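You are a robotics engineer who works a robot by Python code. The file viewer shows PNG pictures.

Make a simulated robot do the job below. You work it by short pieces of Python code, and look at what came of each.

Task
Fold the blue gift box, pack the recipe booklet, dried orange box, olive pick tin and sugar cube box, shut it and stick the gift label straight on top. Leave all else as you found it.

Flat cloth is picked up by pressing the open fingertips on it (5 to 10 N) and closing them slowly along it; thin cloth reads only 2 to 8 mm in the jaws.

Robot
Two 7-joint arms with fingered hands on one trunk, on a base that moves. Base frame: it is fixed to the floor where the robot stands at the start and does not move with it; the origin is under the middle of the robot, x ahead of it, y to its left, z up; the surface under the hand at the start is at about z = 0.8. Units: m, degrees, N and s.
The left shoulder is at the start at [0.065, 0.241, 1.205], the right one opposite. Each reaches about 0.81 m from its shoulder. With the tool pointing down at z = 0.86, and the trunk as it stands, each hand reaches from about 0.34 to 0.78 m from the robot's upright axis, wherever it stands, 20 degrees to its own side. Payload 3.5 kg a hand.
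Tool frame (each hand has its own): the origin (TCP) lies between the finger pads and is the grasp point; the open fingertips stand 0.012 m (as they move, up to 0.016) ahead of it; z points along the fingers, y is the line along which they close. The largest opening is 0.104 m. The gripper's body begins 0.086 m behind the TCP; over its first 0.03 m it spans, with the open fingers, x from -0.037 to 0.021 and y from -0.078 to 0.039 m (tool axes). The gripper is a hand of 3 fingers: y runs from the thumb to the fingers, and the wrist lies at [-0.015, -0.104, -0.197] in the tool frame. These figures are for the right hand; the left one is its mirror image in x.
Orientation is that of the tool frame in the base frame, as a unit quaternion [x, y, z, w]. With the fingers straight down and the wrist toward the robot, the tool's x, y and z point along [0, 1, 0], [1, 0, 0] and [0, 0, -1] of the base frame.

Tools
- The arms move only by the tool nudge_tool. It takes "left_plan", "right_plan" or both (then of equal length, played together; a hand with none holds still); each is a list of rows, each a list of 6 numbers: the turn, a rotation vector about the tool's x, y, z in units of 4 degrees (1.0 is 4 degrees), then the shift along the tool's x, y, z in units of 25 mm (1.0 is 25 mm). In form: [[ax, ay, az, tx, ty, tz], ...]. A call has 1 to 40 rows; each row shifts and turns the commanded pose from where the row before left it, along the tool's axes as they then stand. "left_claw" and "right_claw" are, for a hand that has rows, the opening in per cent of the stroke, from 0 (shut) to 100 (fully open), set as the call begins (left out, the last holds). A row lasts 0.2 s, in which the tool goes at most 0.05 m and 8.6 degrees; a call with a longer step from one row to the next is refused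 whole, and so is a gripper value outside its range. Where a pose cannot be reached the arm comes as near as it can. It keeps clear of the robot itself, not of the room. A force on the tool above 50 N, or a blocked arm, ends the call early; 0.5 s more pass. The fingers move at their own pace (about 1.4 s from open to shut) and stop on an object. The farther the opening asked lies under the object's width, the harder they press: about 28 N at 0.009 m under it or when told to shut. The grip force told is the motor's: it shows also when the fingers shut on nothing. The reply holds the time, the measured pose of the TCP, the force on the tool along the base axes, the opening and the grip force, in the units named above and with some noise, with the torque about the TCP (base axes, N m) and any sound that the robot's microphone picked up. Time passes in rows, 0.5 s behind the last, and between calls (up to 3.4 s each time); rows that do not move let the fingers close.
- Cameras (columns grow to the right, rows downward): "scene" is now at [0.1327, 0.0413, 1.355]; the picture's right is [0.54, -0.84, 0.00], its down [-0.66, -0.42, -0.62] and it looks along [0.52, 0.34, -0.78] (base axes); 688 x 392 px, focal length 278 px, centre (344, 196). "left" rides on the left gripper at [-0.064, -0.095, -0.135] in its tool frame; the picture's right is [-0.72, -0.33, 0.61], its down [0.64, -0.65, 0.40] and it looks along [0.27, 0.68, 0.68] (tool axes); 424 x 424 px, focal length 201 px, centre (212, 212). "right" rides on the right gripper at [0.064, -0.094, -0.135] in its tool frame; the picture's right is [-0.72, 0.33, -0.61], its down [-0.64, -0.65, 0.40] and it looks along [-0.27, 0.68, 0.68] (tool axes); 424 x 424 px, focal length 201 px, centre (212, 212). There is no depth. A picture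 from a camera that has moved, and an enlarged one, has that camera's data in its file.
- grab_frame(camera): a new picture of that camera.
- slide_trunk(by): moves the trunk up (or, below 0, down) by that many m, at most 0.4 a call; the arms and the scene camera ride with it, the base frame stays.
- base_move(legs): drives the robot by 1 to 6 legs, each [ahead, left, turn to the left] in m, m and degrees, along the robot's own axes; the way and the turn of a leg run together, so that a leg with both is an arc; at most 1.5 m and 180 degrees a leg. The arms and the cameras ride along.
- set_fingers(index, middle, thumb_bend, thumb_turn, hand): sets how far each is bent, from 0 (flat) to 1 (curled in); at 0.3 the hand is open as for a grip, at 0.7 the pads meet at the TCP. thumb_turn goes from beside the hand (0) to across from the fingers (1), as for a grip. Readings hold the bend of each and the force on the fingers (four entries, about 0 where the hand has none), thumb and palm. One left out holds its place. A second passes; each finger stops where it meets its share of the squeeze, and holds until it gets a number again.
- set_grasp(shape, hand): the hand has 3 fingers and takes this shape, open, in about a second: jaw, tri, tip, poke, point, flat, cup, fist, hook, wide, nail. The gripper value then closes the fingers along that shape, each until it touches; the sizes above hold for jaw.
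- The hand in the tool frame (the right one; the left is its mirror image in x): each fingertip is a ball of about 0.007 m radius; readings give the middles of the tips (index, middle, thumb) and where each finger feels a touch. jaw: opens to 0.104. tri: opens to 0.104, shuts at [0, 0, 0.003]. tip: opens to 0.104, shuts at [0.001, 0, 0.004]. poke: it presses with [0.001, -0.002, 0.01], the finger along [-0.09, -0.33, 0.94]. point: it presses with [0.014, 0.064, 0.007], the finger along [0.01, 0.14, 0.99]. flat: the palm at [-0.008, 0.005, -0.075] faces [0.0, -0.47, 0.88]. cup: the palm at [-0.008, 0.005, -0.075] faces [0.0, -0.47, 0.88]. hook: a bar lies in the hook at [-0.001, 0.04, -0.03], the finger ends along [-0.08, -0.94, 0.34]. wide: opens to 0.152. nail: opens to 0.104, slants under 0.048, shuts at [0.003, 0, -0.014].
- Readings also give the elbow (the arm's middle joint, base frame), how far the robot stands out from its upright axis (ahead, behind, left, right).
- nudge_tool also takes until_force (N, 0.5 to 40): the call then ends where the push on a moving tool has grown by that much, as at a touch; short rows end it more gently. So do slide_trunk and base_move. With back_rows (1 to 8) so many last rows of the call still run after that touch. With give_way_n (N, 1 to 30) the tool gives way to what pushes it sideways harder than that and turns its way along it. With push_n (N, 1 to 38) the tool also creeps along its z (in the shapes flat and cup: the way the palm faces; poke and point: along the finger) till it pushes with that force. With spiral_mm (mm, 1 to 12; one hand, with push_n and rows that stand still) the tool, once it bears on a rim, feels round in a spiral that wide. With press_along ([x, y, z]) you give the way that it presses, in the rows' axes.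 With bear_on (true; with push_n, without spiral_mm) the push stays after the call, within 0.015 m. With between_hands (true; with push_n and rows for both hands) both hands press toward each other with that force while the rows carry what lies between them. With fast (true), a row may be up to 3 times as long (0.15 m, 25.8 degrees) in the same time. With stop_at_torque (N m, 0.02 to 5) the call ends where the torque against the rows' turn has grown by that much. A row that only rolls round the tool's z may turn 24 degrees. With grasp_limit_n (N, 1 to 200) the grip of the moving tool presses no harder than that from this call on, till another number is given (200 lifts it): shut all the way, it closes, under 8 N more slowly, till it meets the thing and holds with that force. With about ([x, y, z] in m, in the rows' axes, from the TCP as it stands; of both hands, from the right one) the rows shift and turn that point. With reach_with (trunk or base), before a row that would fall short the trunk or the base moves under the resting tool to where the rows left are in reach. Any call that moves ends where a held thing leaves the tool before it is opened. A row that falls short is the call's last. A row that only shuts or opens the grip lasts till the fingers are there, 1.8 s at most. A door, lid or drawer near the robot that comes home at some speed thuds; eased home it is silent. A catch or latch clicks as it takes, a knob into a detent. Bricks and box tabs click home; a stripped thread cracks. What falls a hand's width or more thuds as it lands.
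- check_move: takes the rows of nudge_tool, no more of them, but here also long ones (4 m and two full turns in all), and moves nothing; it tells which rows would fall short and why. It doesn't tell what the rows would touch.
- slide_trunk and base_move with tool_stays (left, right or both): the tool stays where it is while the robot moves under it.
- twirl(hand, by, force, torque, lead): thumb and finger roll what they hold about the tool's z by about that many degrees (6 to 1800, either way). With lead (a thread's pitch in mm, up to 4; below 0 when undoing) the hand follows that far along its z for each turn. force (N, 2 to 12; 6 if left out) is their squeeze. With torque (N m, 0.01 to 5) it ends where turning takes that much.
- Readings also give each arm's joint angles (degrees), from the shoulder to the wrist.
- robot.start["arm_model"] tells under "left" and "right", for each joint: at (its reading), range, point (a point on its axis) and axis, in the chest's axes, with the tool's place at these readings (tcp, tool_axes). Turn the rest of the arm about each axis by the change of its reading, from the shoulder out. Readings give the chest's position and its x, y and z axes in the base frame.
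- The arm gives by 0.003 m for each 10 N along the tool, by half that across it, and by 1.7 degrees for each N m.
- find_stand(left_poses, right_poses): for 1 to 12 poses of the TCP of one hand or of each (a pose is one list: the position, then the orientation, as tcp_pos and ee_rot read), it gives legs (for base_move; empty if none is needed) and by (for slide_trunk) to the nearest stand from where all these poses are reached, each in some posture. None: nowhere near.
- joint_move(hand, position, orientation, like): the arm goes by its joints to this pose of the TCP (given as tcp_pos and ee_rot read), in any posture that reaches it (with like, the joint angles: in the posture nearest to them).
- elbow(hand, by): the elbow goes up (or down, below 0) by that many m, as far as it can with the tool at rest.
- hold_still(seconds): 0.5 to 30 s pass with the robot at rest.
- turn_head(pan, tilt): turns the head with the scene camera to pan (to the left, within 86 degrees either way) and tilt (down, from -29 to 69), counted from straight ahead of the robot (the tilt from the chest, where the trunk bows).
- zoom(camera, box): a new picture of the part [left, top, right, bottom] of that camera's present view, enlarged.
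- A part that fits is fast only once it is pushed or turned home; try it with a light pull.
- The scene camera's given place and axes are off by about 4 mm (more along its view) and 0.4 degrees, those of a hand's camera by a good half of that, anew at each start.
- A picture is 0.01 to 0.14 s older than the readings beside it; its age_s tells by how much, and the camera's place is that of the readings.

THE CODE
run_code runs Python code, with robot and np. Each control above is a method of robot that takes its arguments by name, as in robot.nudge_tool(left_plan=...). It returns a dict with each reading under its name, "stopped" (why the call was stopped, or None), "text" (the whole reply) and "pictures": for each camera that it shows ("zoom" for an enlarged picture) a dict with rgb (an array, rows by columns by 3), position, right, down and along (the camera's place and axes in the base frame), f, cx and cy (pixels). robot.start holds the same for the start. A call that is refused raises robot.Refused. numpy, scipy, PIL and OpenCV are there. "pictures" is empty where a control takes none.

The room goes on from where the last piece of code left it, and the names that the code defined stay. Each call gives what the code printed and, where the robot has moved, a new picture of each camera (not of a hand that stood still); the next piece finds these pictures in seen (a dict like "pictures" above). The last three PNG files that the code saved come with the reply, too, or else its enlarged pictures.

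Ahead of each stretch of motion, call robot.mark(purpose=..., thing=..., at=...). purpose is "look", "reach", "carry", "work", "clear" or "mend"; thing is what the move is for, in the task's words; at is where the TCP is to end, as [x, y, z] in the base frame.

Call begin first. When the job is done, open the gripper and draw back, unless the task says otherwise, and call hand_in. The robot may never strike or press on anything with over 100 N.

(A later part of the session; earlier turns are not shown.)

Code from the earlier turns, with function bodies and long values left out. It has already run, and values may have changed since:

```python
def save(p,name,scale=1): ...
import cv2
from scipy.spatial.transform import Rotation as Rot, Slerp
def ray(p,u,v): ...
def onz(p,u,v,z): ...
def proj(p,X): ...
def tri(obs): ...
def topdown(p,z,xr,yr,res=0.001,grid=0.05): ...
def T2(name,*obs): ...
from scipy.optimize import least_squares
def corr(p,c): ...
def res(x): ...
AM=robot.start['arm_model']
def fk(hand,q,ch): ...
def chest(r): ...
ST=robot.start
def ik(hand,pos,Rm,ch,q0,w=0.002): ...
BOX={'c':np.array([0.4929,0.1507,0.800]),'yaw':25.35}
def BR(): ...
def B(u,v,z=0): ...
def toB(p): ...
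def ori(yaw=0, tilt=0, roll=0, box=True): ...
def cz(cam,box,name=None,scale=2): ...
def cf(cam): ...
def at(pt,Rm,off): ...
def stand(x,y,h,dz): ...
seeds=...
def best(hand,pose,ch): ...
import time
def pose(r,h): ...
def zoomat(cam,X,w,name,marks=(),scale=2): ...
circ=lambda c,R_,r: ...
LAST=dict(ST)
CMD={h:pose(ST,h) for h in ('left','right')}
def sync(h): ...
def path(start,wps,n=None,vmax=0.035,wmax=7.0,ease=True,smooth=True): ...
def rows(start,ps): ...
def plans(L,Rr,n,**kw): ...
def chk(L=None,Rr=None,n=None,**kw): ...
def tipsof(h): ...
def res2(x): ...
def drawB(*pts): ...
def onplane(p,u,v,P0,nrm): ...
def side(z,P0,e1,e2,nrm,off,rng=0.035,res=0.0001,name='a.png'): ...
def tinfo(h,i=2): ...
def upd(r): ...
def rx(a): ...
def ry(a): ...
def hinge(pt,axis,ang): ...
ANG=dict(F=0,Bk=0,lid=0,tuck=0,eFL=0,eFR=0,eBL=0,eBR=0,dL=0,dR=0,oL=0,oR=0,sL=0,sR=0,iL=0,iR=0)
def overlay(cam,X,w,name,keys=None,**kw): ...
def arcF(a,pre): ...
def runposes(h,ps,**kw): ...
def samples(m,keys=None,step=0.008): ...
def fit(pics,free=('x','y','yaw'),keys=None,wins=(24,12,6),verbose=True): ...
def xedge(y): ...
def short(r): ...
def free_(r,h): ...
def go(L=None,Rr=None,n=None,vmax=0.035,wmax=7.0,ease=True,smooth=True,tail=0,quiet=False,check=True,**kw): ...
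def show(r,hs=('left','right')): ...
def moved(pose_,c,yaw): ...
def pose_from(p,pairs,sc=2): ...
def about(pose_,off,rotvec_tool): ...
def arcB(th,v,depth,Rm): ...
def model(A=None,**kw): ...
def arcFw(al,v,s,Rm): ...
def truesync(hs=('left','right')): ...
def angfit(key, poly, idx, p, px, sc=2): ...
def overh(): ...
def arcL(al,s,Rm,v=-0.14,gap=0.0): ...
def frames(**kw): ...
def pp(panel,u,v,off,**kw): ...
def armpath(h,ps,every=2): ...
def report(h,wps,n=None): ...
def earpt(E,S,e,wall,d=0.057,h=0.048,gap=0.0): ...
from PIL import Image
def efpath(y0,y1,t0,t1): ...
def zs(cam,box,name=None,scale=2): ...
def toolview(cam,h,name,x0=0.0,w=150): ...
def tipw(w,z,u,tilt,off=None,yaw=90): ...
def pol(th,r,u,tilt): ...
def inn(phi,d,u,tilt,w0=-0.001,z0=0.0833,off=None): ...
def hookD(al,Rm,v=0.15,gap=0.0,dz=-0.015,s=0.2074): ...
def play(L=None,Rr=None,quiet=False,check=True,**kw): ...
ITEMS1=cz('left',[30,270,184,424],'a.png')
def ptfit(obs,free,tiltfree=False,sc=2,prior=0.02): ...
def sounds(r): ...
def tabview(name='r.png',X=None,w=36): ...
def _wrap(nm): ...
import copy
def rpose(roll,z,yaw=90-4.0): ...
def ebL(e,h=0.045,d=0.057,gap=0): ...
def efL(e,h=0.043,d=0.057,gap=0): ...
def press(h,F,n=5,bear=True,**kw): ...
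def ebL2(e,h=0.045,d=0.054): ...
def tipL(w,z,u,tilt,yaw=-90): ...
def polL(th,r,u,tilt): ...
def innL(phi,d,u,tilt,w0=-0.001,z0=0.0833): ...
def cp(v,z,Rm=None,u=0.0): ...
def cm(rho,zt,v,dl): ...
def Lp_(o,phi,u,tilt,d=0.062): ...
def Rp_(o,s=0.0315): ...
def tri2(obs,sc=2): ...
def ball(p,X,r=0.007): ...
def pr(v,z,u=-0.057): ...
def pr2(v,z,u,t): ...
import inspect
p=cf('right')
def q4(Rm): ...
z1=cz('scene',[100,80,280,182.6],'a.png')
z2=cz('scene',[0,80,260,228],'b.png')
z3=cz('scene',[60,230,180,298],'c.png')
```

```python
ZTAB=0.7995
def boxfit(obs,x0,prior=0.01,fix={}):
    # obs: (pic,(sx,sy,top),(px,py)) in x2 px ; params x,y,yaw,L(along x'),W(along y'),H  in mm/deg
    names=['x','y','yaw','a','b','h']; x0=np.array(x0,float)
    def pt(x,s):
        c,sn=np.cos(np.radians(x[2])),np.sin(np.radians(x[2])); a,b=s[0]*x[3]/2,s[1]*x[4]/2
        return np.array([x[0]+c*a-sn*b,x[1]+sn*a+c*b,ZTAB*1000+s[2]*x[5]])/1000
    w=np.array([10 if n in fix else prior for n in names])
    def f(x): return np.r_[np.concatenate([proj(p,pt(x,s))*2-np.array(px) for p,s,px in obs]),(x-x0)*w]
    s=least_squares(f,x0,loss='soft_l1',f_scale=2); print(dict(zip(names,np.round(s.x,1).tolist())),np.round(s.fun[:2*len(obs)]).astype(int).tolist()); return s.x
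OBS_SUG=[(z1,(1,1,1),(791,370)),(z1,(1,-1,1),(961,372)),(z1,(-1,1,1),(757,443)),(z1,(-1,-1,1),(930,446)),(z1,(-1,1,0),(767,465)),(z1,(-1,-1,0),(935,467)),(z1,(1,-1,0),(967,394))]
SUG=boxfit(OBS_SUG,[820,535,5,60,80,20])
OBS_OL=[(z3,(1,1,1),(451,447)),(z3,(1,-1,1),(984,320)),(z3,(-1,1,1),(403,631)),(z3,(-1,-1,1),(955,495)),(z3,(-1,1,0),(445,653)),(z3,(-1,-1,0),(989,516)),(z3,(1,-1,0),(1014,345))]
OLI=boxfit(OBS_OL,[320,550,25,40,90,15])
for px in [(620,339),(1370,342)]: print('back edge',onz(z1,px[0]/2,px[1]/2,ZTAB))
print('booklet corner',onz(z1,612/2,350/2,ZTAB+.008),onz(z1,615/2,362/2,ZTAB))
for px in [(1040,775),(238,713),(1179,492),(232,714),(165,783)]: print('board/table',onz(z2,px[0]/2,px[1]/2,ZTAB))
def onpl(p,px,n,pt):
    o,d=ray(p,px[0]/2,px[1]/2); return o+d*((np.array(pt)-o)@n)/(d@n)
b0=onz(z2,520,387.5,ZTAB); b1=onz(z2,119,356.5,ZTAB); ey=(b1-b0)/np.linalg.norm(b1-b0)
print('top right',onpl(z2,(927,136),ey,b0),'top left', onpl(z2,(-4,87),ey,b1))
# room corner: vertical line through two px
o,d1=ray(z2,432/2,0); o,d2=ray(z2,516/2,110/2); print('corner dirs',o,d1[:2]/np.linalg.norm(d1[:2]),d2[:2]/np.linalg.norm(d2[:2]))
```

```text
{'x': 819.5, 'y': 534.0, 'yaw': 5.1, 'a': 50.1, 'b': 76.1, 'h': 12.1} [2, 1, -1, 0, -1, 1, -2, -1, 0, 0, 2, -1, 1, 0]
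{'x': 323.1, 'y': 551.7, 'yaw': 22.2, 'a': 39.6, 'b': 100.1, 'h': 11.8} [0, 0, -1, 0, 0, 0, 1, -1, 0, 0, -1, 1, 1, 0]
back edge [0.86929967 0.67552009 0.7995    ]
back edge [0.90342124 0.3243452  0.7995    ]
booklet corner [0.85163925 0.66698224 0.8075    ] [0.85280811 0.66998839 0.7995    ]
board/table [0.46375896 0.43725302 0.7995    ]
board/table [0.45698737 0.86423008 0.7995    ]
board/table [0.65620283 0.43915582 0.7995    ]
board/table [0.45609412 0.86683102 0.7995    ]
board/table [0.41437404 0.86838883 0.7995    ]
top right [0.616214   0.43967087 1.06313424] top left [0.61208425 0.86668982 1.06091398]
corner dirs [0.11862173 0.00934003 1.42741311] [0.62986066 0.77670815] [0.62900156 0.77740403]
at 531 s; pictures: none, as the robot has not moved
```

```python
print(type(ITEMS1), ITEMS1.keys() if hasattr(ITEMS1,'keys') else len(ITEMS1))
p=ITEMS1
print({k:v for k,v in p.items() if k!='rgb'})
Image.fromarray(p['rgb'].astype(np.uint8)).resize((p['rgb'].shape[1]*2,p['rgb'].shape[0]*2),Image.LANCZOS).save('a.png')
```

```text
<class 'dict'> dict_keys(['position', 'right', 'down', 'along', 'f', 'cx', 'cy', 'age_s', 'rgb'])
{'position': array([0.5236529 , 0.17095577, 1.14313345]), 'right': array([-0.71984637, -0.47925439, -0.50218452]), 'down': array([-0.44111096,  0.87431879, -0.20226996]), 'along': array([ 0.5360592 ,  0.07578557, -0.84076535]), 'f': 552.7, 'cx': 501.1, 'cy': -159.7, 'age_s': 0.021}
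at 531 s; pictures: a.png
```

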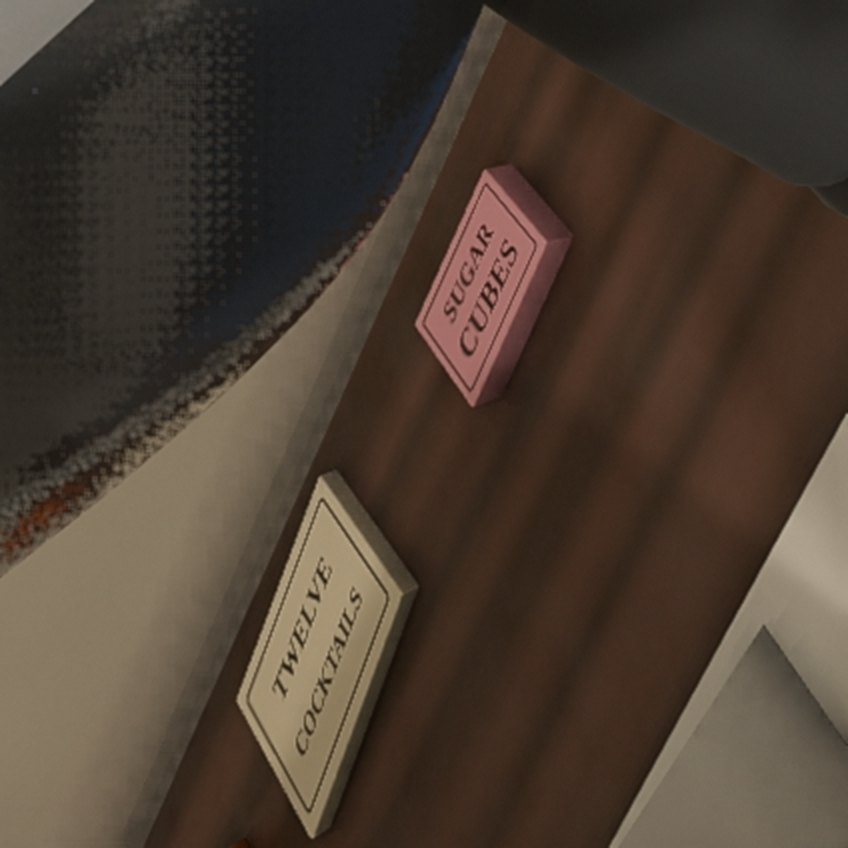

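```python
p=ITEMS1
o1=[(p,(1,1,1),(416,323)),(p,(1,-1,1),(486,170)),(p,(-1,1,1),(474,406)),(p,(-1,-1,1),(549,241)),(p,(-1,-1,0),(571,236)),(p,(1,-1,0),(508,165)),(p,(-1,1,0),(494,399))]
boxfit(o1,[820,535,5,50,76,12])
SUG=boxfit(o1+OBS_SUG,[820,535,5,50,76,12])
OBS_BK=[(p,(1,1,1),(237,700)),(p,(1,-1,1),(321,476)),(p,(-1,1,1),(312,838)),(p,(-1,-1,1),(403,592)),(p,(-1,-1,0),(418,587)),(p,(1,-1,0),(336,471)),(p,(-1,1,0),(326,830))]
BK=boxfit(OBS_BK,[800,700,5,80,110,8])
print('orange corner',onz(p,243/2,840/2,ZTAB),onz(p,232/2,846/2,ZTAB+0.012))
print('back edge',onz(p,505/2,20/2,ZTAB),onz(p,148/2,845/2,ZTAB))
print('plate',onz(p,848/2,412/2,ZTAB),onz(p,610/2,848/2,ZTAB),onz(p,766/2,626/2,ZTAB))
print(ST['stands out'], ST['text'])
```

```text
{'x': 820.0, 'y': 534.9, 'yaw': 4.7, 'a': 49.7, 'b': 76.0, 'h': 10.2} [1, 1, 1, -2, -1, 1, -1, 1, -2, 0, 0, -1, 1, -1]
{'x': 819.8, 'y': 534.4, 'yaw': 4.8, 'a': 49.9, 'b': 75.8, 'h': 11.1} [0, 1, 0, -2, -1, 1, -1, 1, -1, 0, 0, -1, 3, -1, 3, 2, -1, 2, -1, 2, -2, 1, 0, -1, 1, -1, 1, 0]
{'x': 808.2, 'y': 715.1, 'yaw': 10.1, 'a': 73.2, 'b': 106.1, 'h': 6.0} [1, 1, 1, 0, 0, 1, 0, 2, -1, 0, -1, -1, 0, -1]
orange corner [0.79923359 0.81257577 0.7995    ] [0.79332911 0.7980805  0.8115    ]
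back edge [0.89135164 0.45510392 0.7995    ] [0.84762098 0.87658755 0.7995    ]
plate [0.65456874 0.44491496 0.7995    ] [0.6513526  0.62949195 0.7995    ] [0.64216322 0.52198397 0.7995    ]
[0.575, 0.24, 0.552, 0.341] time_s: 0.0
left_tcp_pos: [0.3167, 0.4087, 0.9966]
left_ee_rot: [0.707, 0.707, 0.0, 0.0]
left_ft_force: [-0.1, -0.3, 0.5]
left_torque: [-0.04, 0.03, 0.01]
left_gripper_width: 0.1036
left_gripper_force: 0.0
left_shape: jaw
left_bend: [0.3, 0.3, 0.3, 0.97]
left_finger forces: [0.0, 0.0, 0.1, 0.0, 0.0, 0.1]
left_fingertips: [[-0.0052, 0.0582, 0.0034], [0.0111, 0.0589, 0.0047], [0.0002, -0.0587, 0.0019]]
left_joint angles: [-23.3, 48.3, 52.2, 143.8, 64.9, -90.2, 17.0]
left_elbow: [-0.0125, 0.4793, 1.0387]
right_tcp_pos: [0.4989, -0.0008, 1.0234]
right_ee_rot: [0.707, 0.707, 0.0, 0.0]
right_ft_force: [0.2, -1.1, 0.3]
right_torque: [0.01, 0.0, -0.01]
right_gripper_width: 0.1037
right_gripper_force: 0.1
right_shape: jaw
right_bend: [0.3, 0.3, 0.3, 0.97]
right_finger forces: [0.0, 0.0, 0.0, 0.1, 0.0, 0.0]
right_fingertips: [[0.006, 0.058, 0.0026], [-0.0112, 0.0593, 0.0036], [0.0003, -0.0588, 0.0024]]
right_joint angles: [84.2, 13.3, -72.9, 105.0, -137.1, 102.3, -101.4]
right_elbow: [0.3588, -0.2854, 1.1458]
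trunk travel left (down, up): [-0.302, 0.452]
robot x, y, heading: [0.0012, 0.0005, -0.1]
stands out: [0.575, 0.24, 0.552, 0.341]
chest position: [0.0451, 0.0002, 1.2077]
chest axes: [[0.992, 0.0, -0.1259], [0.0, 1.0, 0.0], [0.1259, 0.0, 0.992]]
head pan, tilt: [32.7, 51.4]
at 531 s; pictures: none, as the robot has not moved
```

```python
pr_=cf('right'); za=cz('right',[0,0,260,260],'a.png')
zb=cz('scene',[40,270,440,392] if False else [40,164,440,392],'b.png')
print(pr_['position'])
# draw the robot axis & rings into the right camera picture
im=np.array(Image.fromarray(za['rgb'].astype(np.uint8)).resize((848,848),Image.LANCZOS))
th_=np.radians(np.arange(0,361,10))
for zz,rr,col in((0.2,.24,(255,0,0)),(0.3,.24,(255,128,0)),(0.5,.1,(0,255,0)),(0.65,.1,(0,255,255)),(0.8,.1,(255,255,0))):
    a=proj(za,np.c_[rr*np.cos(th_),rr*np.sin(th_),np.full_like(th_,zz)])*2
    cv2.polylines(im,[a.astype(np.int32)],False,col,1)
Image.fromarray(im).save('a.png')
```

```text
[ 0.34090943 -0.16611138  1.01146866]
at 531 s; pictures: b.png, a.png
```

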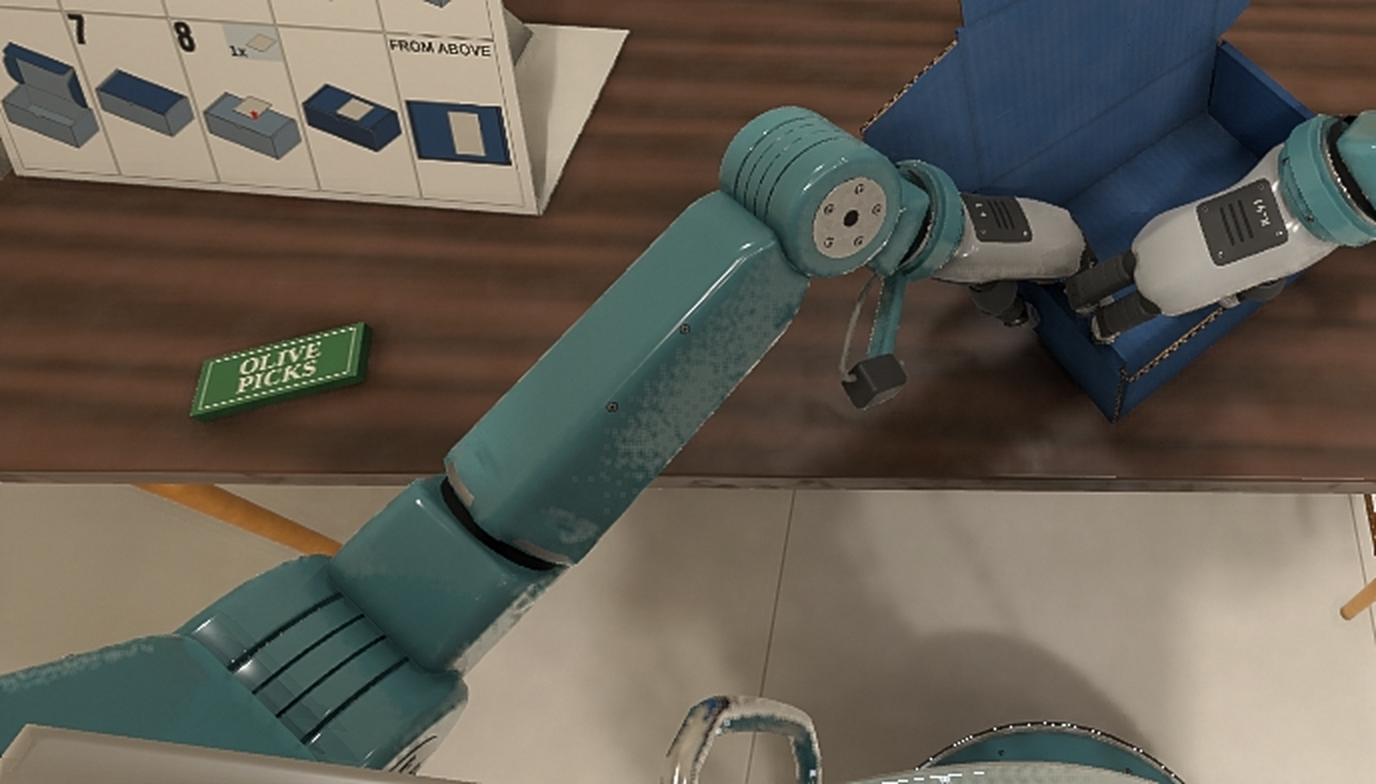

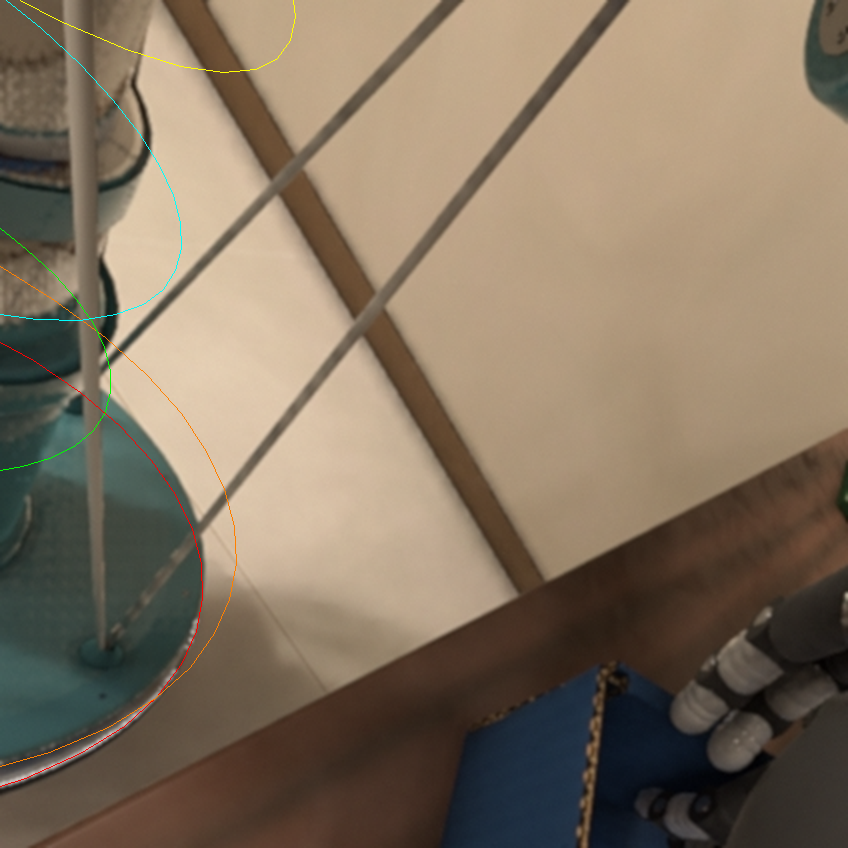

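```python
def plane2(p,a,b):
    o,d1=ray(p,a[0]/2,a[1]/2); o,d2=ray(p,b[0]/2,b[1]/2); n=np.cross(d1,d2); return n/np.linalg.norm(n),o
A1=onz(za,102/2,650/2,0.2); A2=onz(za,72/2,405/2,0.2); print(A1,A2)
nR,o=plane2(za,(99,640),(79,0)); nL,_=plane2(za,(113,640),(617,0)); nL2,_=plane2(za,(102,370),(449,0))
# symmetric top points
M=np.array([nL,nL2,nR*np.array([1,-1,1])]); print(np.linalg.solve(M,np.array([nL@o,nL2@o,nR@o])))
# front rods only: for each z, (x,y)
for zz in (0.2,0.4,0.6,0.75,0.8,0.9,1.0):
    xy=np.linalg.solve(np.array([nL[:2],nR[:2]*[1,-1]]),np.array([nL@o-nL[2]*zz,nR@o-nR[2]*zz])); print(zz,xy)
# left wall from skirting
for px in((165,0),(520,592)): print('skirting foot',onz(za,px[0]/2,px[1]/2,0))
```

```text
[0.14775127 0.10028793 0.2       ] [-0.10642761  0.19381622  0.2       ]
[0.13780291 0.1047651  1.14259588]
0.2 [ 0.26065302 -0.04794934]
0.4 [ 0.23458668 -0.01554639]
0.6 [0.20852034 0.01685656]
0.75 [0.18897059 0.04115878]
0.8 [0.182454   0.04925951]
0.9 [0.16942084 0.06546099]
1.0 [0.15638767 0.08166247]
skirting foot [-0.94442345  0.74971999  0.        ]
skirting foot [0.20135709 0.85820884 0.        ]
at 531 s; pictures: none, as the robot has not moved
```

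```python
from scipy.optimize import minimize
def chestat(x,y,h,zc):
    bow=np.radians(max(0,7.23-(zc-1.2077)*40.7)); cx=0.0451+0.385*(np.sin(bow)-np.sin(np.radians(7.23)))
    Rz=Rot.from_euler('z',h,degrees=True).as_matrix()
    return Rz@np.array([cx,0,zc])+np.array([x,y,0]),Rz@Rot.from_euler('y',bow).as_matrix()
BD0=np.array([0.464,0.437,0.7995]); BDa=np.array([-0.005,0.43,0]); BDb=np.array([0.152,0.002,0.264])
def dquad(P_,o,a,b):
    d=P_-o; s=np.clip(d@a/(a@a),0,1); t=np.clip(d@b/(b@b),0,1); return np.linalg.norm(d-s[:,None]*a-t[:,None]*b,axis=1)
def obst(P_):
    return {'board':dquad(P_,BD0,BDa,BDb)-0.004,
     'prop':dquad(P_,np.array([0.645,0.52,0.80]),np.array([0,0.26,0]),np.array([-0.075,0,0.18])),
     'back':(0.945-0.097*P_[:,1]-P_[:,0])*0.995,'lwall':(0.839+0.0947*P_[:,0]-P_[:,1])*0.995}
def spheres(h,q,ch,opening=0.09):
    p,Rt,pts=fk(h,q,ch); s=-1 if h=='left' else 1
    C=[];Rr=[];N=[]
    for t in np.linspace(0,1,6): C.append(pts[1]*(1-t)+pts[3]*t); Rr.append(0.055); N.append('upper')
    for t in np.linspace(0.1,0.9,9): C.append(pts[3]*(1-t)+pts[5]*t); Rr.append(0.043); N.append('fore')
    C.append(pts[5]); Rr.append(0.052); N.append('wrist')
    for v,r_,n_ in(((-0.011*s,-0.075,-0.15),0.042,'flange'),((-0.008*s,-0.03,-0.11),0.035,'hand'),((-0.005*s,0.005,-0.09),0.03,'hand'),((0.064*s,-0.095,-0.135),0.025,'cam'),((0,opening/2+0.008,-0.03),0.013,'fing'),((0,-opening/2-0.006,-0.03),0.013,'thumb')):
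        C.append(p+Rt@np.array(v)); Rr.append(r_); N.append(n_)
    return np.array(C),np.array(Rr),N,p,Rt
def clear(h,q,ch,opening=0.09):
    C,Rr,N,p,Rt=spheres(h,q,ch,opening); o=obst(C); out=[]
    for k,d in o.items():
        for i in range(len(C)): out.append((d[i]-Rr[i],k,N[i]))
    return sorted(out)
def solve(h,P_,head,D,opening,rollmax=45,nst=10,seed=0,fixst=None,cl=0.03):
    rg=np.array(AM[h]['range']); mid=rg.mean(1); half=(rg[:,1]-rg[:,0])/2; rs=np.random.RandomState(seed); out=[]
    def un(x):
        y,hd,zc=x[8:11] if fixst is None else fixst
        return x[:7],x[7],(xedge(y/100)-D,y/100,hd,zc/100)
    def f(x):
        q,roll,st=un(x); ch=chestat(*st); C,Rr,N,p,Rt=spheres(h,q,ch,opening); Rm=ori(head,0,roll,box=False)
        o=obst(C); fing=np.array([n in('fing','thumb') for n in N])
        pen=np.concatenate([np.minimum(d-Rr-np.where(fing,0.0,cl),0) for d in o.values()])
        return np.r_[(p-P_)*300,Rot.from_matrix(Rt.T@Rm).as_rotvec()*40,pen*60,0.3*((q-mid)/half)**6,max(0,25-q[3])*0.03,roll*0.004,st[2]*0.002]
    lo=np.r_[rg[:,0],-rollmax,-10,-110,105]; hi=np.r_[rg[:,1],rollmax,57,110,150]
    for i in range(nst):
        x0=np.r_[np.array(seeds[i%6],float)+rs.randn(7)*10,rs.uniform(0,30),rs.uniform(20,55),(-50 if h=='left' else 60)+rs.randn()*10,122]
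        s=least_squares(f,np.clip(x0,lo+.1,hi-.1),bounds=(lo,hi),max_nfev=60,x_scale=10)
        out.append((s.cost,s.x,np.linalg.norm(s.fun[:3])/0.3))
    c,x,ep=min(out,key=lambda a:a[0]); q,roll,st=un(x); cl_=[(round(d*1000),a,b) for d,a,b in clear(h,q,chestat(*st),opening) if b not in('fing','thumb')][:2]
    print(h,'head',head,'D',D,'cost %.2f ep %.0f'%(c,ep),'st',np.round(st,2).tolist(),'roll %.0f'%roll,'q',np.round(q).astype(int).tolist(),cl_)
    return q,roll,st
t0=time.time()
for D in (0.2,):
  for h in('left','right'):
    for P_,head,op in(([0.808,0.715,0.812],10,0.085),([0.808,0.715,0.812],100,0.12),([0.765,0.845,0.812],5,0.08),([0.765,0.845,0.812],95,0.09),([0.82,0.534,0.812],5,0.07),([0.82,0.534,0.812],95,0.095)):
        print(P_,end=' '); solve(h,np.array(P_),head,D,op,nst=4)
print(time.time()-t0)
```

```text
[0.808, 0.715, 0.812] left head 10 D 0.2 cost 18.89 ep 0 st [0.09, 0.22, -33.14, 1.13] roll 28 q [3, 95, -30, 69, -127, 39, -134] [(-33, 'board', 'fore'), (-33, 'board', 'fore')]
[0.808, 0.715, 0.812] left head 100 D 0.2 cost 0.05 ep 0 st [0.06, 0.49, -70.16, 1.2] roll -22 q [-43, 107, -47, 78, -83, 30, -3] [(27, 'back', 'cam'), (28, 'board', 'fore')]
[0.765, 0.845, 0.812] left head 5 D 0.2 cost 19.26 ep 0 st [0.07, 0.41, -35.28, 1.27] roll 13 q [0, 69, -16, 55, 49, -29, 30] [(-35, 'board', 'fore'), (-31, 'board', 'fore')]
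[0.765, 0.845, 0.812] left head 95 D 0.2 cost 0.04 ep 0 st [0.05, 0.57, -68.09, 1.21] roll -7 q [-41, 107, -54, 75, -57, 28, -42] [(27, 'board', 'fore'), (28, 'back', 'cam')]
[0.82, 0.534, 0.812] left head 5 D 0.2 cost 18.89 ep 0 st [0.09, 0.15, -37.37, 1.31] roll 26 q [23, 52, -25, 38, 18, -37, 36] [(-33, 'board', 'fore'), (-33, 'board', 'fore')]
[0.82, 0.534, 0.812] left head 95 D 0.2 cost 0.00 ep 0 st [0.1, 0.13, -26.71, 1.17] roll -18 q [60, 11, 67, 62, -68, -62, 71] [(30, 'back', 'cam'), (55, 'board', 'fore')]
[0.808, 0.715, 0.812] right head 10 D 0.2 cost 0.01 ep 0 st [0.08, 0.32, 68.77, 1.07] roll 21 q [54, 58, -29, 79, 37, -68, 74] [(29, 'back', 'hand'), (30, 'board', 'fore')]
[0.808, 0.715, 0.812] right head 100 D 0.2 cost 0.01 ep 0 st [0.07, 0.35, 65.45, 1.08] roll -27 q [56, 60, -33, 74, 67, -52, -43] [(30, 'board', 'upper'), (30, 'board', 'fore')]
[0.765, 0.845, 0.812] right head 5 D 0.2 cost 6.72 ep 3 st [0.08, 0.31, 71.61, 1.05] roll 45 q [72, 60, -62, 76, -148, 44, -65] [(-13, 'board', 'upper'), (5, 'board', 'upper')]
[0.765, 0.845, 0.812] right head 95 D 0.2 cost 0.12 ep 0 st [0.05, 0.57, 82.68, 1.2] roll -7 q [-2, 91, -35, 66, 164, -28, -89] [(25, 'board', 'fore'), (28, 'board', 'fore')]
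[0.82, 0.534, 0.812] right head 5 D 0.2 cost 0.00 ep 0 st [0.07, 0.42, 40.65, 1.16] roll 10 q [52, 41, -35, 74, 28, -66, 57] [(30, 'board', 'fore'), (33, 'board', 'fore')]
[0.82, 0.534, 0.812] right head 95 D 0.2 cost 0.00 ep 0 st [0.06, 0.49, 43.25, 1.16] roll -9 q [54, 45, -18, 47, 78, -73, -78] [(39, 'back', 'wrist'), (39, 'board', 'fore')]
34.65210247039795
at 531 s; pictures: none, as the robot has not moved
```

```python
m=AM['left']; Pj=np.array(m['point']); LU=np.linalg.norm(Pj[3]-Pj[1]); LF=np.linalg.norm(Pj[5]-Pj[3])
dmax=max(np.linalg.norm(fk('left',[0,30,0,e,0,0,0],(np.zeros(3),np.eye(3)))[2][5]-Pj[1]) for e in range(2,40)); print(LU,LF,dmax,[round(np.linalg.norm(fk('left',[0,30,0,e,0,0,0],(np.zeros(3),np.eye(3)))[2][5]-Pj[1]),3) for e in (2,10,20,30,40,60,144)])
def omin(P_): 
    o=obst(P_); return np.minimum.reduce(list(o.values()))
SW=np.radians(np.arange(-150,151,10))
def armclear(h,S,pos,Rm,dlim=0.56):
    s=-1 if h=='left' else 1
    W=pos+Rm@np.array([-0.015*s,-0.104,-0.197]); d=np.linalg.norm(W-S)
    if d>dlim or d<0.22: return -1-d,0
    hp=np.array([(-0.011*s,-0.075,-0.15),(-0.008*s,-0.03,-0.11),(0.064*s,-0.095,-0.135),(-0.015*s,-0.104,-0.197)])@Rm.T+pos
    c0=np.min(np.minimum(omin(hp),hp[:,2]-0.8)-np.array([.042,.035,.025,.052]))
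    a=(LU**2-LF**2+d*d)/(2*d); rr=np.sqrt(max(LU**2-a*a,0)); e=(W-S)/d; up=np.array([0,0,1.])-e*e[2]; up/=np.linalg.norm(up); sd=np.cross(up,e)*(-s)
    E=S+a*e+rr*(np.cos(SW)[:,None]*up+np.sin(SW)[:,None]*sd)
    t=np.linspace(0,1,10)[None,:,None]
    F_=(E[:,None]*(1-t)+W*t).reshape(-1,3); U_=(E[:,None]*(1-t)+S*t).reshape(-1,3)
    c=np.minimum((omin(F_)-0.043).reshape(len(SW),-1).min(1),(omin(U_)-0.055).reshape(len(SW),-1).min(1))
    i=c.argmax(); return min(c0,c[i]),np.degrees(SW[i])
def shoulder(h,st): 
    cp_,cR_=chestat(*st); return cp_+cR_@np.array([0.02,0.24 if h=='left' else -0.24,0])
TG={'bk10':([0.808,0.715,0.812],10),'bk100':([0.808,0.715,0.812],100),'or5':([0.765,0.845,0.812],5),'or95':([0.765,0.845,0.812],95),'su5':([0.82,0.534,0.812],5)}
ORI={(k,r_):ori(v[1],0,r_,box=False) for k,v in TG.items() for r_ in range(-45,61,15)}
def bestfor(h,st,k):
    S=shoulder(h,st); return max([armclear(h,S,np.array(TG[k][0]),ORI[k,r_])+(r_,) for r_ in range(-45,61,15)])
t0=time.time()
for D in (0.2,0.16):
  for y_ in (0.15,0.25,0.35,0.45,0.55):
    out={}
    for k in TG:
        out[k]=max([(bestfor('left',(xedge(y_)-D,y_,hd,zc),k),hd,zc) for hd in (-30,-50,-70) for zc in (1.1,1.17,1.24,1.31)])
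    print('D',D,'y',y_,' | '.join('%s %d sw%d r%d h%d z%.2f'%(k,v[0][0]*1000,v[0][1],v[0][2],v[1],v[2]) if v[0][0]>-1 else k+' -' for k,v in out.items()))
print(time.time()-t0)
c=robot.check_move(right_plan=[[0,0,0,0,0,-2.]]); print(c['text'])
```

```text
0.3030177717560473 0.27990207216096136 0.5829250799092308 [np.float64(0.581), np.float64(0.583), np.float64(0.581), np.float64(0.575), np.float64(0.565), np.float64(0.531), np.float64(0.235)]
D 0.2 y 0.15 bk10 30 sw-110 r45 h-50 z1.10 | bk100 19 sw-110 r-45 h-50 z1.10 | or5 -34 sw29 r60 h-30 z1.10 | or95 -37 sw-20 r-45 h-30 z1.10 | su5 68 sw-110 r30 h-70 z1.17
D 0.2 y 0.25 bk10 36 sw-110 r45 h-70 z1.10 | bk100 24 sw-110 r-45 h-70 z1.10 | or5 -21 sw-110 r60 h-50 z1.10 | or95 -29 sw-10 r-15 h-30 z1.10 | su5 68 sw-119 r30 h-70 z1.10
D 0.2 y 0.35 bk10 35 sw-110 r45 h-70 z1.10 | bk100 24 sw-119 r-30 h-70 z1.10 | or5 -21 sw-110 r60 h-70 z1.10 | or95 -1 sw-20 r0 h-50 z1.10 | su5 67 sw-110 r30 h-70 z1.10
D 0.2 y 0.45 bk10 18 sw-29 r15 h-70 z1.24 | bk100 11 sw-20 r-30 h-70 z1.17 | or5 -16 sw-40 r30 h-50 z1.17 | or95 9 sw-10 r0 h-50 z1.24 | su5 49 sw-110 r30 h-70 z1.10
D 0.2 y 0.55 bk10 19 sw-10 r15 h-70 z1.24 | bk100 9 sw0 r-30 h-70 z1.24 | or5 -12 sw-40 r30 h-70 z1.17 | or95 12 sw-20 r-15 h-70 z1.24 | su5 37 sw-90 r45 h-70 z1.10
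D 0.16 y 0.15 bk10 37 sw-110 r45 h-30 z1.10 | bk100 43 sw-119 r-30 h-50 z1.10 | or5 -21 sw-110 r60 h-30 z1.10 | or95 -34 sw100 r-30 h-30 z1.10 | su5 68 sw-100 r30 h-70 z1.24
D 0.16 y 0.25 bk10 39 sw-110 r30 h-50 z1.10 | bk100 46 sw-119 r-30 h-70 z1.10 | or5 -5 sw-110 r60 h-50 z1.10 | or95 -5 sw-29 r0 h-30 z1.10 | su5 68 sw-110 r30 h-50 z1.10
D 0.16 y 0.35 bk10 39 sw-100 r30 h-70 z1.10 | bk100 46 sw-110 r-30 h-70 z1.10 | or5 0 sw-50 r45 h-50 z1.10 | or95 16 sw-40 r-15 h-50 z1.17 | su5 68 sw-110 r30 h-70 z1.10
D 0.16 y 0.45 bk10 35 sw-29 r30 h-70 z1.24 | bk100 29 sw-20 r-30 h-70 z1.24 | or5 2 sw-50 r45 h-70 z1.10 | or95 23 sw-50 r-15 h-70 z1.17 | su5 57 sw-100 r30 h-70 z1.10
D 0.16 y 0.55 bk10 34 sw-10 r30 h-70 z1.24 | bk100 28 sw0 r-30 h-70 z1.24 | or5 1 sw-50 r30 h-70 z1.17 | or95 27 sw-29 r-15 h-70 z1.24 | su5 37 sw-80 r45 h-70 z1.17
2.3044674396514893
every row is in reach
right fingertips at the last pose, as now bent (base frame): [[0.363, -0.012, 0.915], [0.38, -0.01, 0.92], [0.397, -0.086, 0.917]]
at 531 s; pictures: scene
```

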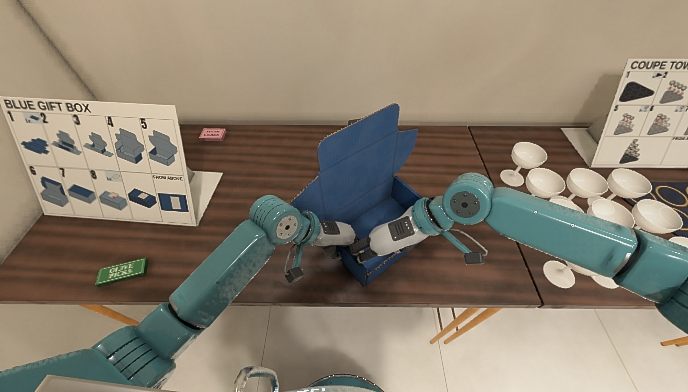

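```python
TG={'bk10':([0.808,0.715,0.812],10),'or5':([0.765,0.835,0.812],5),'or30':([0.765,0.835,0.812],30),'or50':([0.765,0.835,0.812],50),'or95':([0.765,0.845,0.812],95),'su5':([0.82,0.534,0.812],5)}
RO=range(-45,76,15)
ORI={(k,r_):ori(v[1],0,r_,box=False) for k,v in TG.items() for r_ in RO}
def bestfor(h,st,k):
    S=shoulder(h,st); return max([armclear(h,S,np.array(TG[k][0]),ORI[k,r_])+(r_,) for r_ in RO])
for D in (0.24,0.2,0.16):
  for y_ in (0.25,0.35,0.45,0.55):
    out={}
    for k in TG:
        out[k]=max([(bestfor('right',(xedge(y_)-D,y_,hd,zc),k),hd,zc) for hd in (30,45,60,75) for zc in (1.0,1.07,1.14,1.21,1.28)])
    print('D',D,'y',y_,' | '.join('%s %d sw%d r%d h%d z%.2f'%(k,v[0][0]*1000,v[0][1],v[0][2],v[1],v[2]) if v[0][0]>-1 else k+' -' for k,v in out.items()))
```

```text
D 0.24 y 0.25 bk10 49 sw119 r45 h60 z1.00 | or5 -1 sw80 r60 h75 z1.00 | or30 - | or50 - | or95 -37 sw-10 r-45 h75 z1.00 | su5 68 sw130 r30 h75 z1.00
D 0.24 y 0.35 bk10 49 sw110 r45 h60 z1.00 | or5 -3 sw90 r60 h60 z1.00 | or30 -25 sw100 r60 h60 z1.00 | or50 -33 sw-10 r15 h75 z1.00 | or95 -32 sw-59 r-30 h75 z1.00 | su5 68 sw130 r30 h45 z1.00
D 0.24 y 0.45 bk10 39 sw119 r45 h45 z1.00 | or5 -13 sw90 r60 h60 z1.00 | or30 -14 sw29 r15 h75 z1.14 | or50 -10 sw20 r15 h75 z1.14 | or95 -12 sw20 r-15 h75 z1.14 | su5 68 sw119 r30 h60 z1.00
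D 0.24 y 0.55 bk10 25 sw100 r60 h45 z1.00 | or5 -23 sw90 r60 h45 z1.00 | or30 -7 sw10 r15 h75 z1.21 | or50 3 sw10 r15 h75 z1.14 | or95 4 sw20 r-15 h75 z1.14 | su5 64 sw110 r30 h30 z1.00
D 0.2 y 0.25 bk10 57 sw110 r30 h75 z1.00 | or5 14 sw80 r60 h75 z1.00 | or30 15 sw100 r60 h75 z1.00 | or50 - | or95 -36 sw-10 r-45 h75 z1.07 | su5 68 sw119 r30 h75 z1.07
D 0.2 y 0.35 bk10 54 sw100 r30 h60 z1.00 | or5 14 sw90 r60 h60 z1.00 | or30 9 sw100 r60 h60 z1.00 | or50 -7 sw29 r15 h75 z1.07 | or95 -13 sw20 r-15 h75 z1.07 | su5 68 sw130 r30 h60 z1.00
D 0.2 y 0.45 bk10 49 sw100 r45 h45 z1.00 | or5 3 sw90 r60 h45 z1.00 | or30 7 sw29 r30 h75 z1.14 | or50 17 sw29 r15 h75 z1.14 | or95 14 sw29 r-15 h75 z1.14 | su5 68 sw119 r30 h45 z1.00
D 0.2 y 0.55 bk10 33 sw110 r45 h30 z1.00 | or5 -13 sw20 r30 h75 z1.21 | or30 13 sw20 r30 h75 z1.21 | or50 27 sw20 r15 h75 z1.21 | or95 31 sw10 r0 h75 z1.14 | su5 68 sw119 r30 h45 z1.00
D 0.16 y 0.25 bk10 57 sw119 r30 h75 z1.07 | or5 19 sw100 r45 h60 z1.00 | or30 25 sw110 r60 h60 z1.00 | or50 -4 sw100 r45 h75 z1.00 | or95 -23 sw110 r-45 h75 z1.00 | su5 68 sw119 r30 h30 z1.07
D 0.16 y 0.35 bk10 57 sw110 r30 h60 z1.07 | or5 14 sw100 r60 h60 z1.07 | or30 25 sw100 r60 h60 z1.00 | or50 22 sw40 r15 h75 z1.14 | or95 15 sw29 r-15 h75 z1.07 | su5 68 sw119 r30 h60 z1.07
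D 0.16 y 0.45 bk10 49 sw110 r30 h30 z1.00 | or5 10 sw100 r60 h45 z1.00 | or30 31 sw40 r30 h75 z1.14 | or50 41 sw29 r15 h75 z1.14 | or95 37 sw40 r-15 h75 z1.14 | su5 68 sw130 r30 h45 z1.00
D 0.16 y 0.55 bk10 49 sw100 r45 h30 z1.00 | or5 1 sw40 r30 h75 z1.21 | or30 33 sw29 r30 h75 z1.21 | or50 47 sw20 r15 h75 z1.21 | or95 44 sw29 r-15 h75 z1.21 | su5 68 sw130 r30 h30 z1.00
at 531 s; pictures: none, as the robot has not moved
```

```python
BOX['c'][:2]=[0.494,-0.043]; BOX['yaw']=44.5; ANG['F']=84; ANG['Bk']=88
Zs=cz('scene',[200,90,560,295.1],'a.png')
overlay('scene',B(0.02,0,0.12),360,'b.png',keys=('base','F','Bk','lid','tuck','dL','dR','oL','oR'))
```

```text
at 531 s; pictures: a.png, b.png
```

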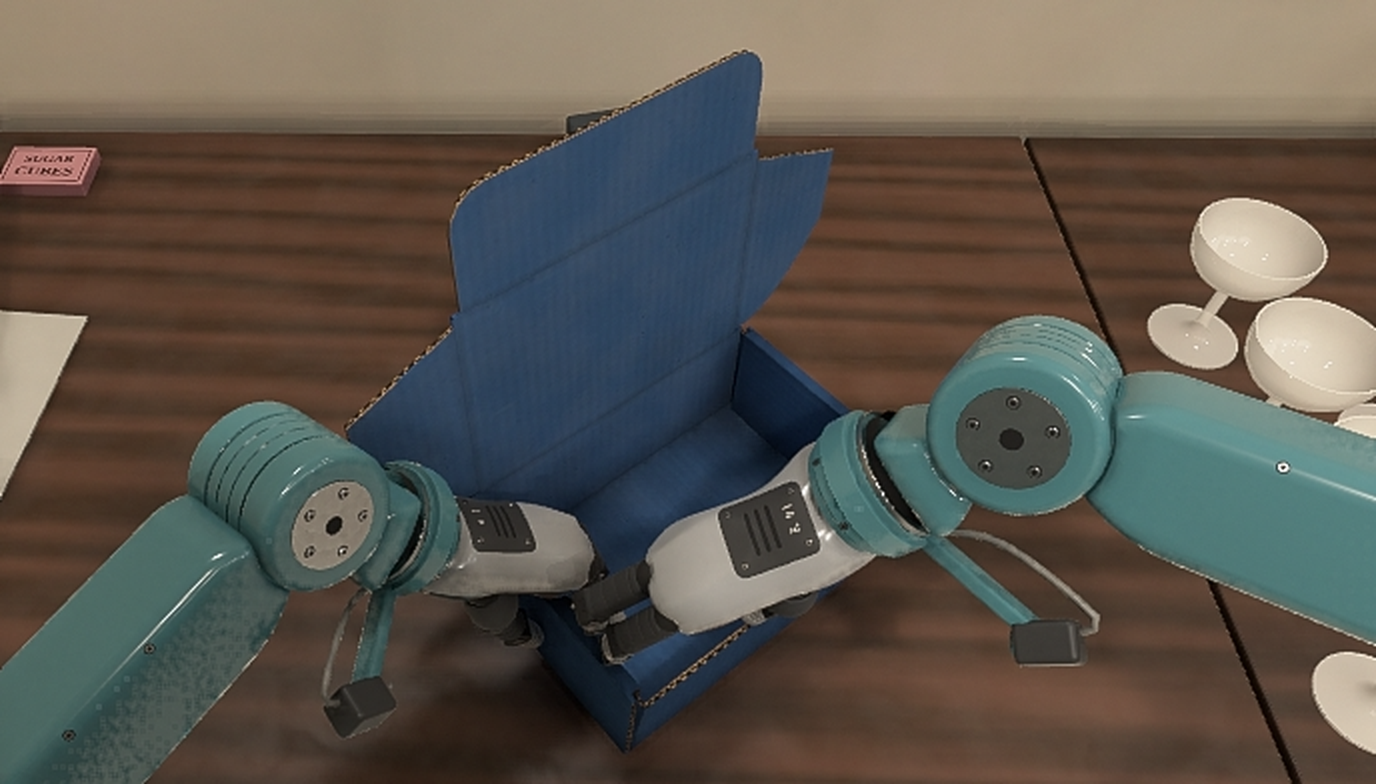

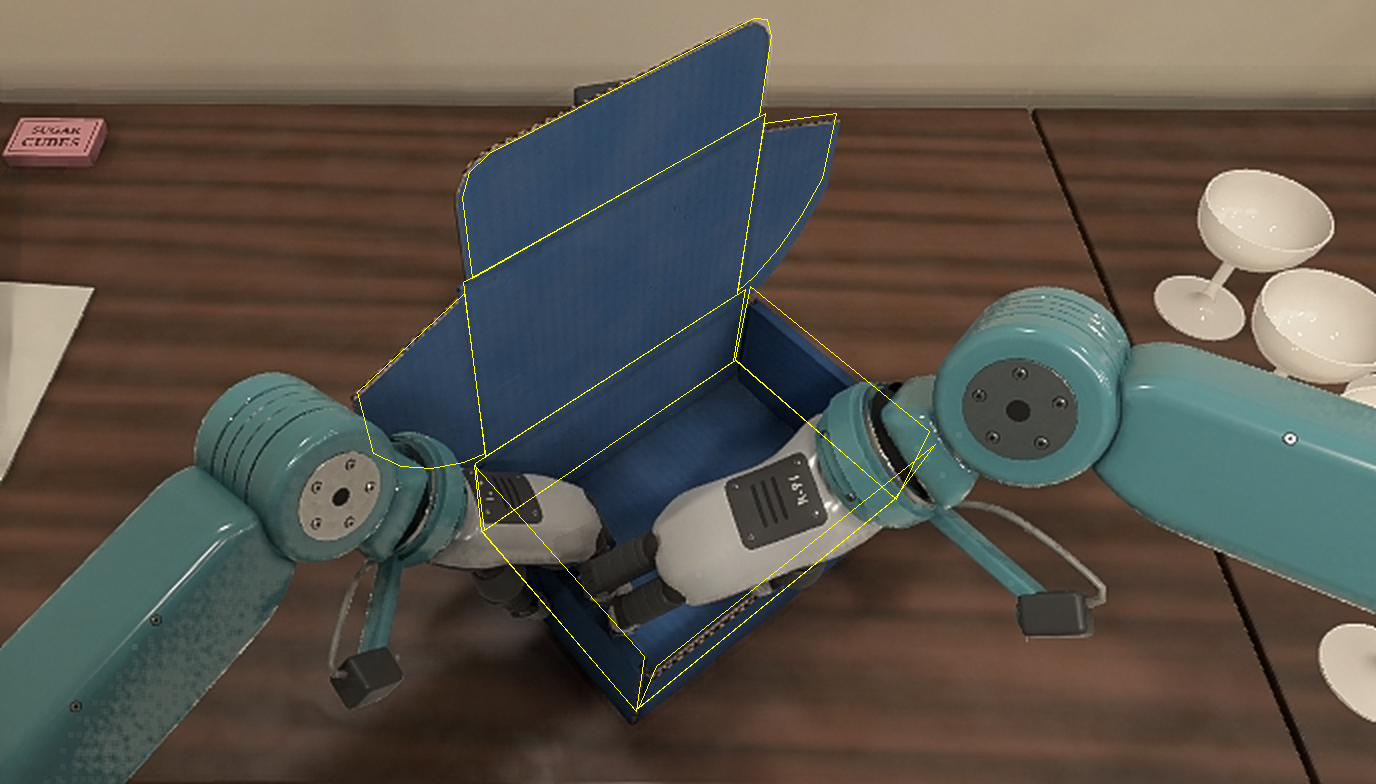

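```python
ptfit([(Zs,'dR',.275,-.178,0,(832,150)),(Zs,'dL',.275,.178,0,(346,430)),(Zs,'lid',.3085,.1083,0,(452,317)),(Zs,'base',-.0795,.12,0.0015,(626,752)),(Zs,'base',.0765,-.1108,-0.0015,(731,405)),(Zs,'oR',.0785,-.2008,0.0015,(749,328))],['x','y','yaw','Bk'])
print(BOX)
OLDB=dict(c=np.array([0.48227619,-0.05310458,0.8]),yaw=37.51492)
NEWB=copy.deepcopy(BOX); BOX.update(copy.deepcopy(OLDB)); un0=pr2(0.1083,0.094,-0.057,0); BOX.update(copy.deepcopy(NEWB))
print(un0[0],pose(LAST,'right')[0],CMD['right'][0])
tinfo('left'); tinfo('right')
Rw=[un0,(un0[0]+[0.0,-0.02,0.035],un0[1]),(np.array([0.33,-0.22,1.0]),ori(75,0,0,box=False))]
report('right',Rw)
```

```text
{'x': 484.7, 'y': -44.3, 'yaw': 43.7, 'Bk': 87.0} res [1, 0, -1, -2, 0, 1, 1, 6, -4, -1, 1, -4]
{'c': array([ 0.48465084, -0.04432981,  0.8       ]), 'yaw': np.float64(43.74200736809936)}
[ 0.38927098 -0.03551122  0.89850845] [ 0.3903 -0.0402  0.8931] [ 0.39170363 -0.04546661  0.87128074]
left tips [[-3.1, 103.3, 29.5], [13.0, 102.8, 30.8], [6.8, 121.8, 32.4]] touch [[-3.1, 108.0, 29.4], [14.2, 107.4, 30.7], [6.5, 116.3, 32.4]]
right tips [[-52.6, 109.3, 89.7], [-38.8, 99.9, 94.0], [-78.8, 31.9, 89.1]] touch [[-52.7, 112.0, 83.0], None, [-82.7, 29.6, 78.8]]
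[ 55  34 -78  98  83 -51 -61] elbow [ 0.26 -0.38  1.12] wrist [ 0.4  -0.15  1.08] 0
[ 59  42 -74 109  86 -56 -52] elbow [ 0.25 -0.42  1.16] wrist [ 0.4  -0.19  1.14] 0
[ 60  59 -70 122  87 -55 -35] elbow [ 0.2  -0.48  1.19] wrist [ 0.36 -0.26  1.18] 0
[ 57  76 -69 129  92 -50 -30] elbow [ 0.13 -0.53  1.24] wrist [ 0.32 -0.32  1.2 ] 0
at 531 s; pictures: none, as the robot has not moved
```

```python
def sim(h,ps,ch,q0,every=2,w=0.02):
    q=np.array(q0,float); out=[]
    for p,Rm in ps[::-1][::every][::-1]:
        q,ep,er,pts=ik(h,p,Rm,ch,q,w=w); out.append((q,pts[3],pts[5],ep,p))
    return out
def simrep(h,ps,st,q0,every=2):
    ch=chestat(*st)
    for q,el,wr,ep,p in sim(h,ps,ch,q0,every):
        c=[(round(d*1000),a,b) for d,a,b in clear(h,q,ch) if b not in('fing','thumb')][0]
        print(np.round(p,2),np.round(q).astype(int),'el',np.round(el,2),'wr',np.round(wr,2),'ep%.0f'%(ep*1000),c)
    return q
for zc in (1.1,1.15,1.2):
  for D in (0.2,0.18):
    print(zc,D,max([(bestfor('right',(xedge(y_)-D,y_,hd,zc),'bk10'),y_,hd) for y_ in (0.25,0.3,0.35,0.4) for hd in (50,60,70,80)]))
stP=(0.085,0.30,68,1.14); print(shoulder('right',stP))
Rg=ori(10,0,38,box=False)
ps=path((np.array([0.45,0.25,1.0]),ori(30,0,0,box=False)),[(np.array([0.68,0.33,0.95]),ori(15,0,20,box=False)),(np.array([0.79,0.55,0.90]),Rg),(np.array([0.808,0.70,0.86]),Rg),(np.array([0.808,0.715,0.81]),Rg)])
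q=simrep('right',ps,stP,[10,40,20,120,60,-80,30])
```

```text
1.1 0.2 ((np.float64(0.04912489168102788), np.float64(110.0), 45), 0.3, 70)
1.1 0.18 ((np.float64(0.04912489168102788), np.float64(110.0), 45), 0.4, 60)
1.15 0.2 ((np.float64(0.033572133928976455), np.float64(110.0), 45), 0.25, 80)
1.15 0.18 ((np.float64(0.04732583600841536), np.float64(110.0), 45), 0.25, 80)
1.2 0.2 ((np.float64(0.02105116312079844), np.float64(100.0), 60), 0.3, 80)
1.2 0.18 ((np.float64(0.02635275875005917), np.float64(29.999999999999996), 15), 0.4, 80)
[0.33865454 0.2871449  1.13653206]
[0.47 0.25 1.  ] [ -47    4  128  144  117 -103    7] el [0.28 0.03 0.99] wr [0.45 0.09 1.2 ] ep58 (241, 'board', 'hand')
[0.53 0.26 0.99] [-49  15 113 144 101 -97  18] el [0.34 0.02 1.  ] wr [0.51 0.13 1.19] ep37 (190, 'board', 'hand')
[0.59 0.28 0.97] [-46  22 102 144  86 -93  29] el [0.38 0.03 0.99] wr [0.54 0.17 1.17] ep18 (156, 'board', 'hand')
[0.64 0.3  0.96] [-41  27  91 144  72 -90  38] el [0.41 0.04 0.98] wr [0.56 0.21 1.15] ep0 (133, 'board', 'hand')
[0.68 0.33 0.95] [-37  32  82 137  65 -87  43] el [0.44 0.06 0.97] wr [0.6  0.22 1.13] ep0 (100, 'board', 'cam')
[0.71 0.37 0.94] [-32  37  73 130  60 -82  46] el [0.47 0.08 0.96] wr [0.64 0.25 1.11] ep0 (65, 'board', 'cam')
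[0.75 0.42 0.93] [-25  43  62 122  55 -76  51] el [0.51 0.11 0.96] wr [0.67 0.29 1.09] ep0 (33, 'board', 'cam')
[0.77 0.48 0.92] [-16  48  49 114  50 -69  57] el [0.54 0.14 0.96] wr [0.69 0.34 1.07] ep0 (36, 'board', 'cam')
[0.79 0.54 0.9 ] [ -4  50  35 107  45 -64  63] el [0.56 0.18 0.96] wr [0.71 0.39 1.05] ep0 (48, 'board', 'wrist')
[0.8  0.6  0.89] [ 12  50  19  97  39 -62  65] el [0.57 0.23 0.95] wr [0.72 0.45 1.04] ep0 (44, 'board', 'fore')
[0.81 0.67 0.88] [ 29  45   7  86  32 -60  64] el [0.57 0.3  0.95] wr [0.73 0.52 1.02] ep0 (29, 'board', 'fore')
[0.81 0.71 0.85] [ 36  40   1  76  28 -56  62] el [0.57 0.33 0.94] wr [0.73 0.56 1.  ] ep0 (17, 'board', 'fore')
[0.81 0.72 0.81] [ 37  37   0  69  26 -49  61] el [0.56 0.34 0.93] wr [0.73 0.57 0.96] ep0 (14, 'board', 'fore')
at 531 s; pictures: none, as the robot has not moved
```

```python
robot.mark(purpose='clear',thing='blue gift box',at=[0.36,-0.29,1.02])
mid_=(np.array([0.36,-0.29,1.02]),ori(92,0,0,box=False))
ps=path(CMD['right'],[un0],n=2,ease=False)+path(un0,[(un0[0]+[-0.003,-0.025,0.04],un0[1]),mid_],vmax=0.04)
print(len(ps))
r=play(None,ps,right_claw=85)
show(r,['left']); tinfo('left')
Zb=cz('right',[0,0,424,424],'a.png')
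```

```text
12
t 534.1 stopped: 
  right B [-259.3  -92.4  220.4] err [ 0.6 -1.1  0.4] 0.2deg F(B) [-0.22  0.21 -0.4 ] w 0.0881 g 0.0 ff [0.0, 0.0, 0.0, 0.0, 0.0, 0.1] q [59, 76, -63, 112, 113, -68, -66]
t 534.1 stopped: 
  left B [  8.3 125.5  33.9] err [0.2 1.9 0.9] 0.2deg F(B) [0.41 0.57 0.  ] w 0.0123 g 15.4 ff [8.0, 6.2, 0.1, 0.0, 14.1, 0.0] q [16, 14, -32, 99, 35, -69, -29]
left tips [[-2.5, 106.2, 30.5], [13.8, 104.6, 31.1], [7.1, 124.7, 32.6]] touch [[-3.3, 109.7, 29.3], [14.4, 109.6, 30.9], [8.0, 119.2, 32.8]]
at 534 s; pictures: scene, right, a.png
```

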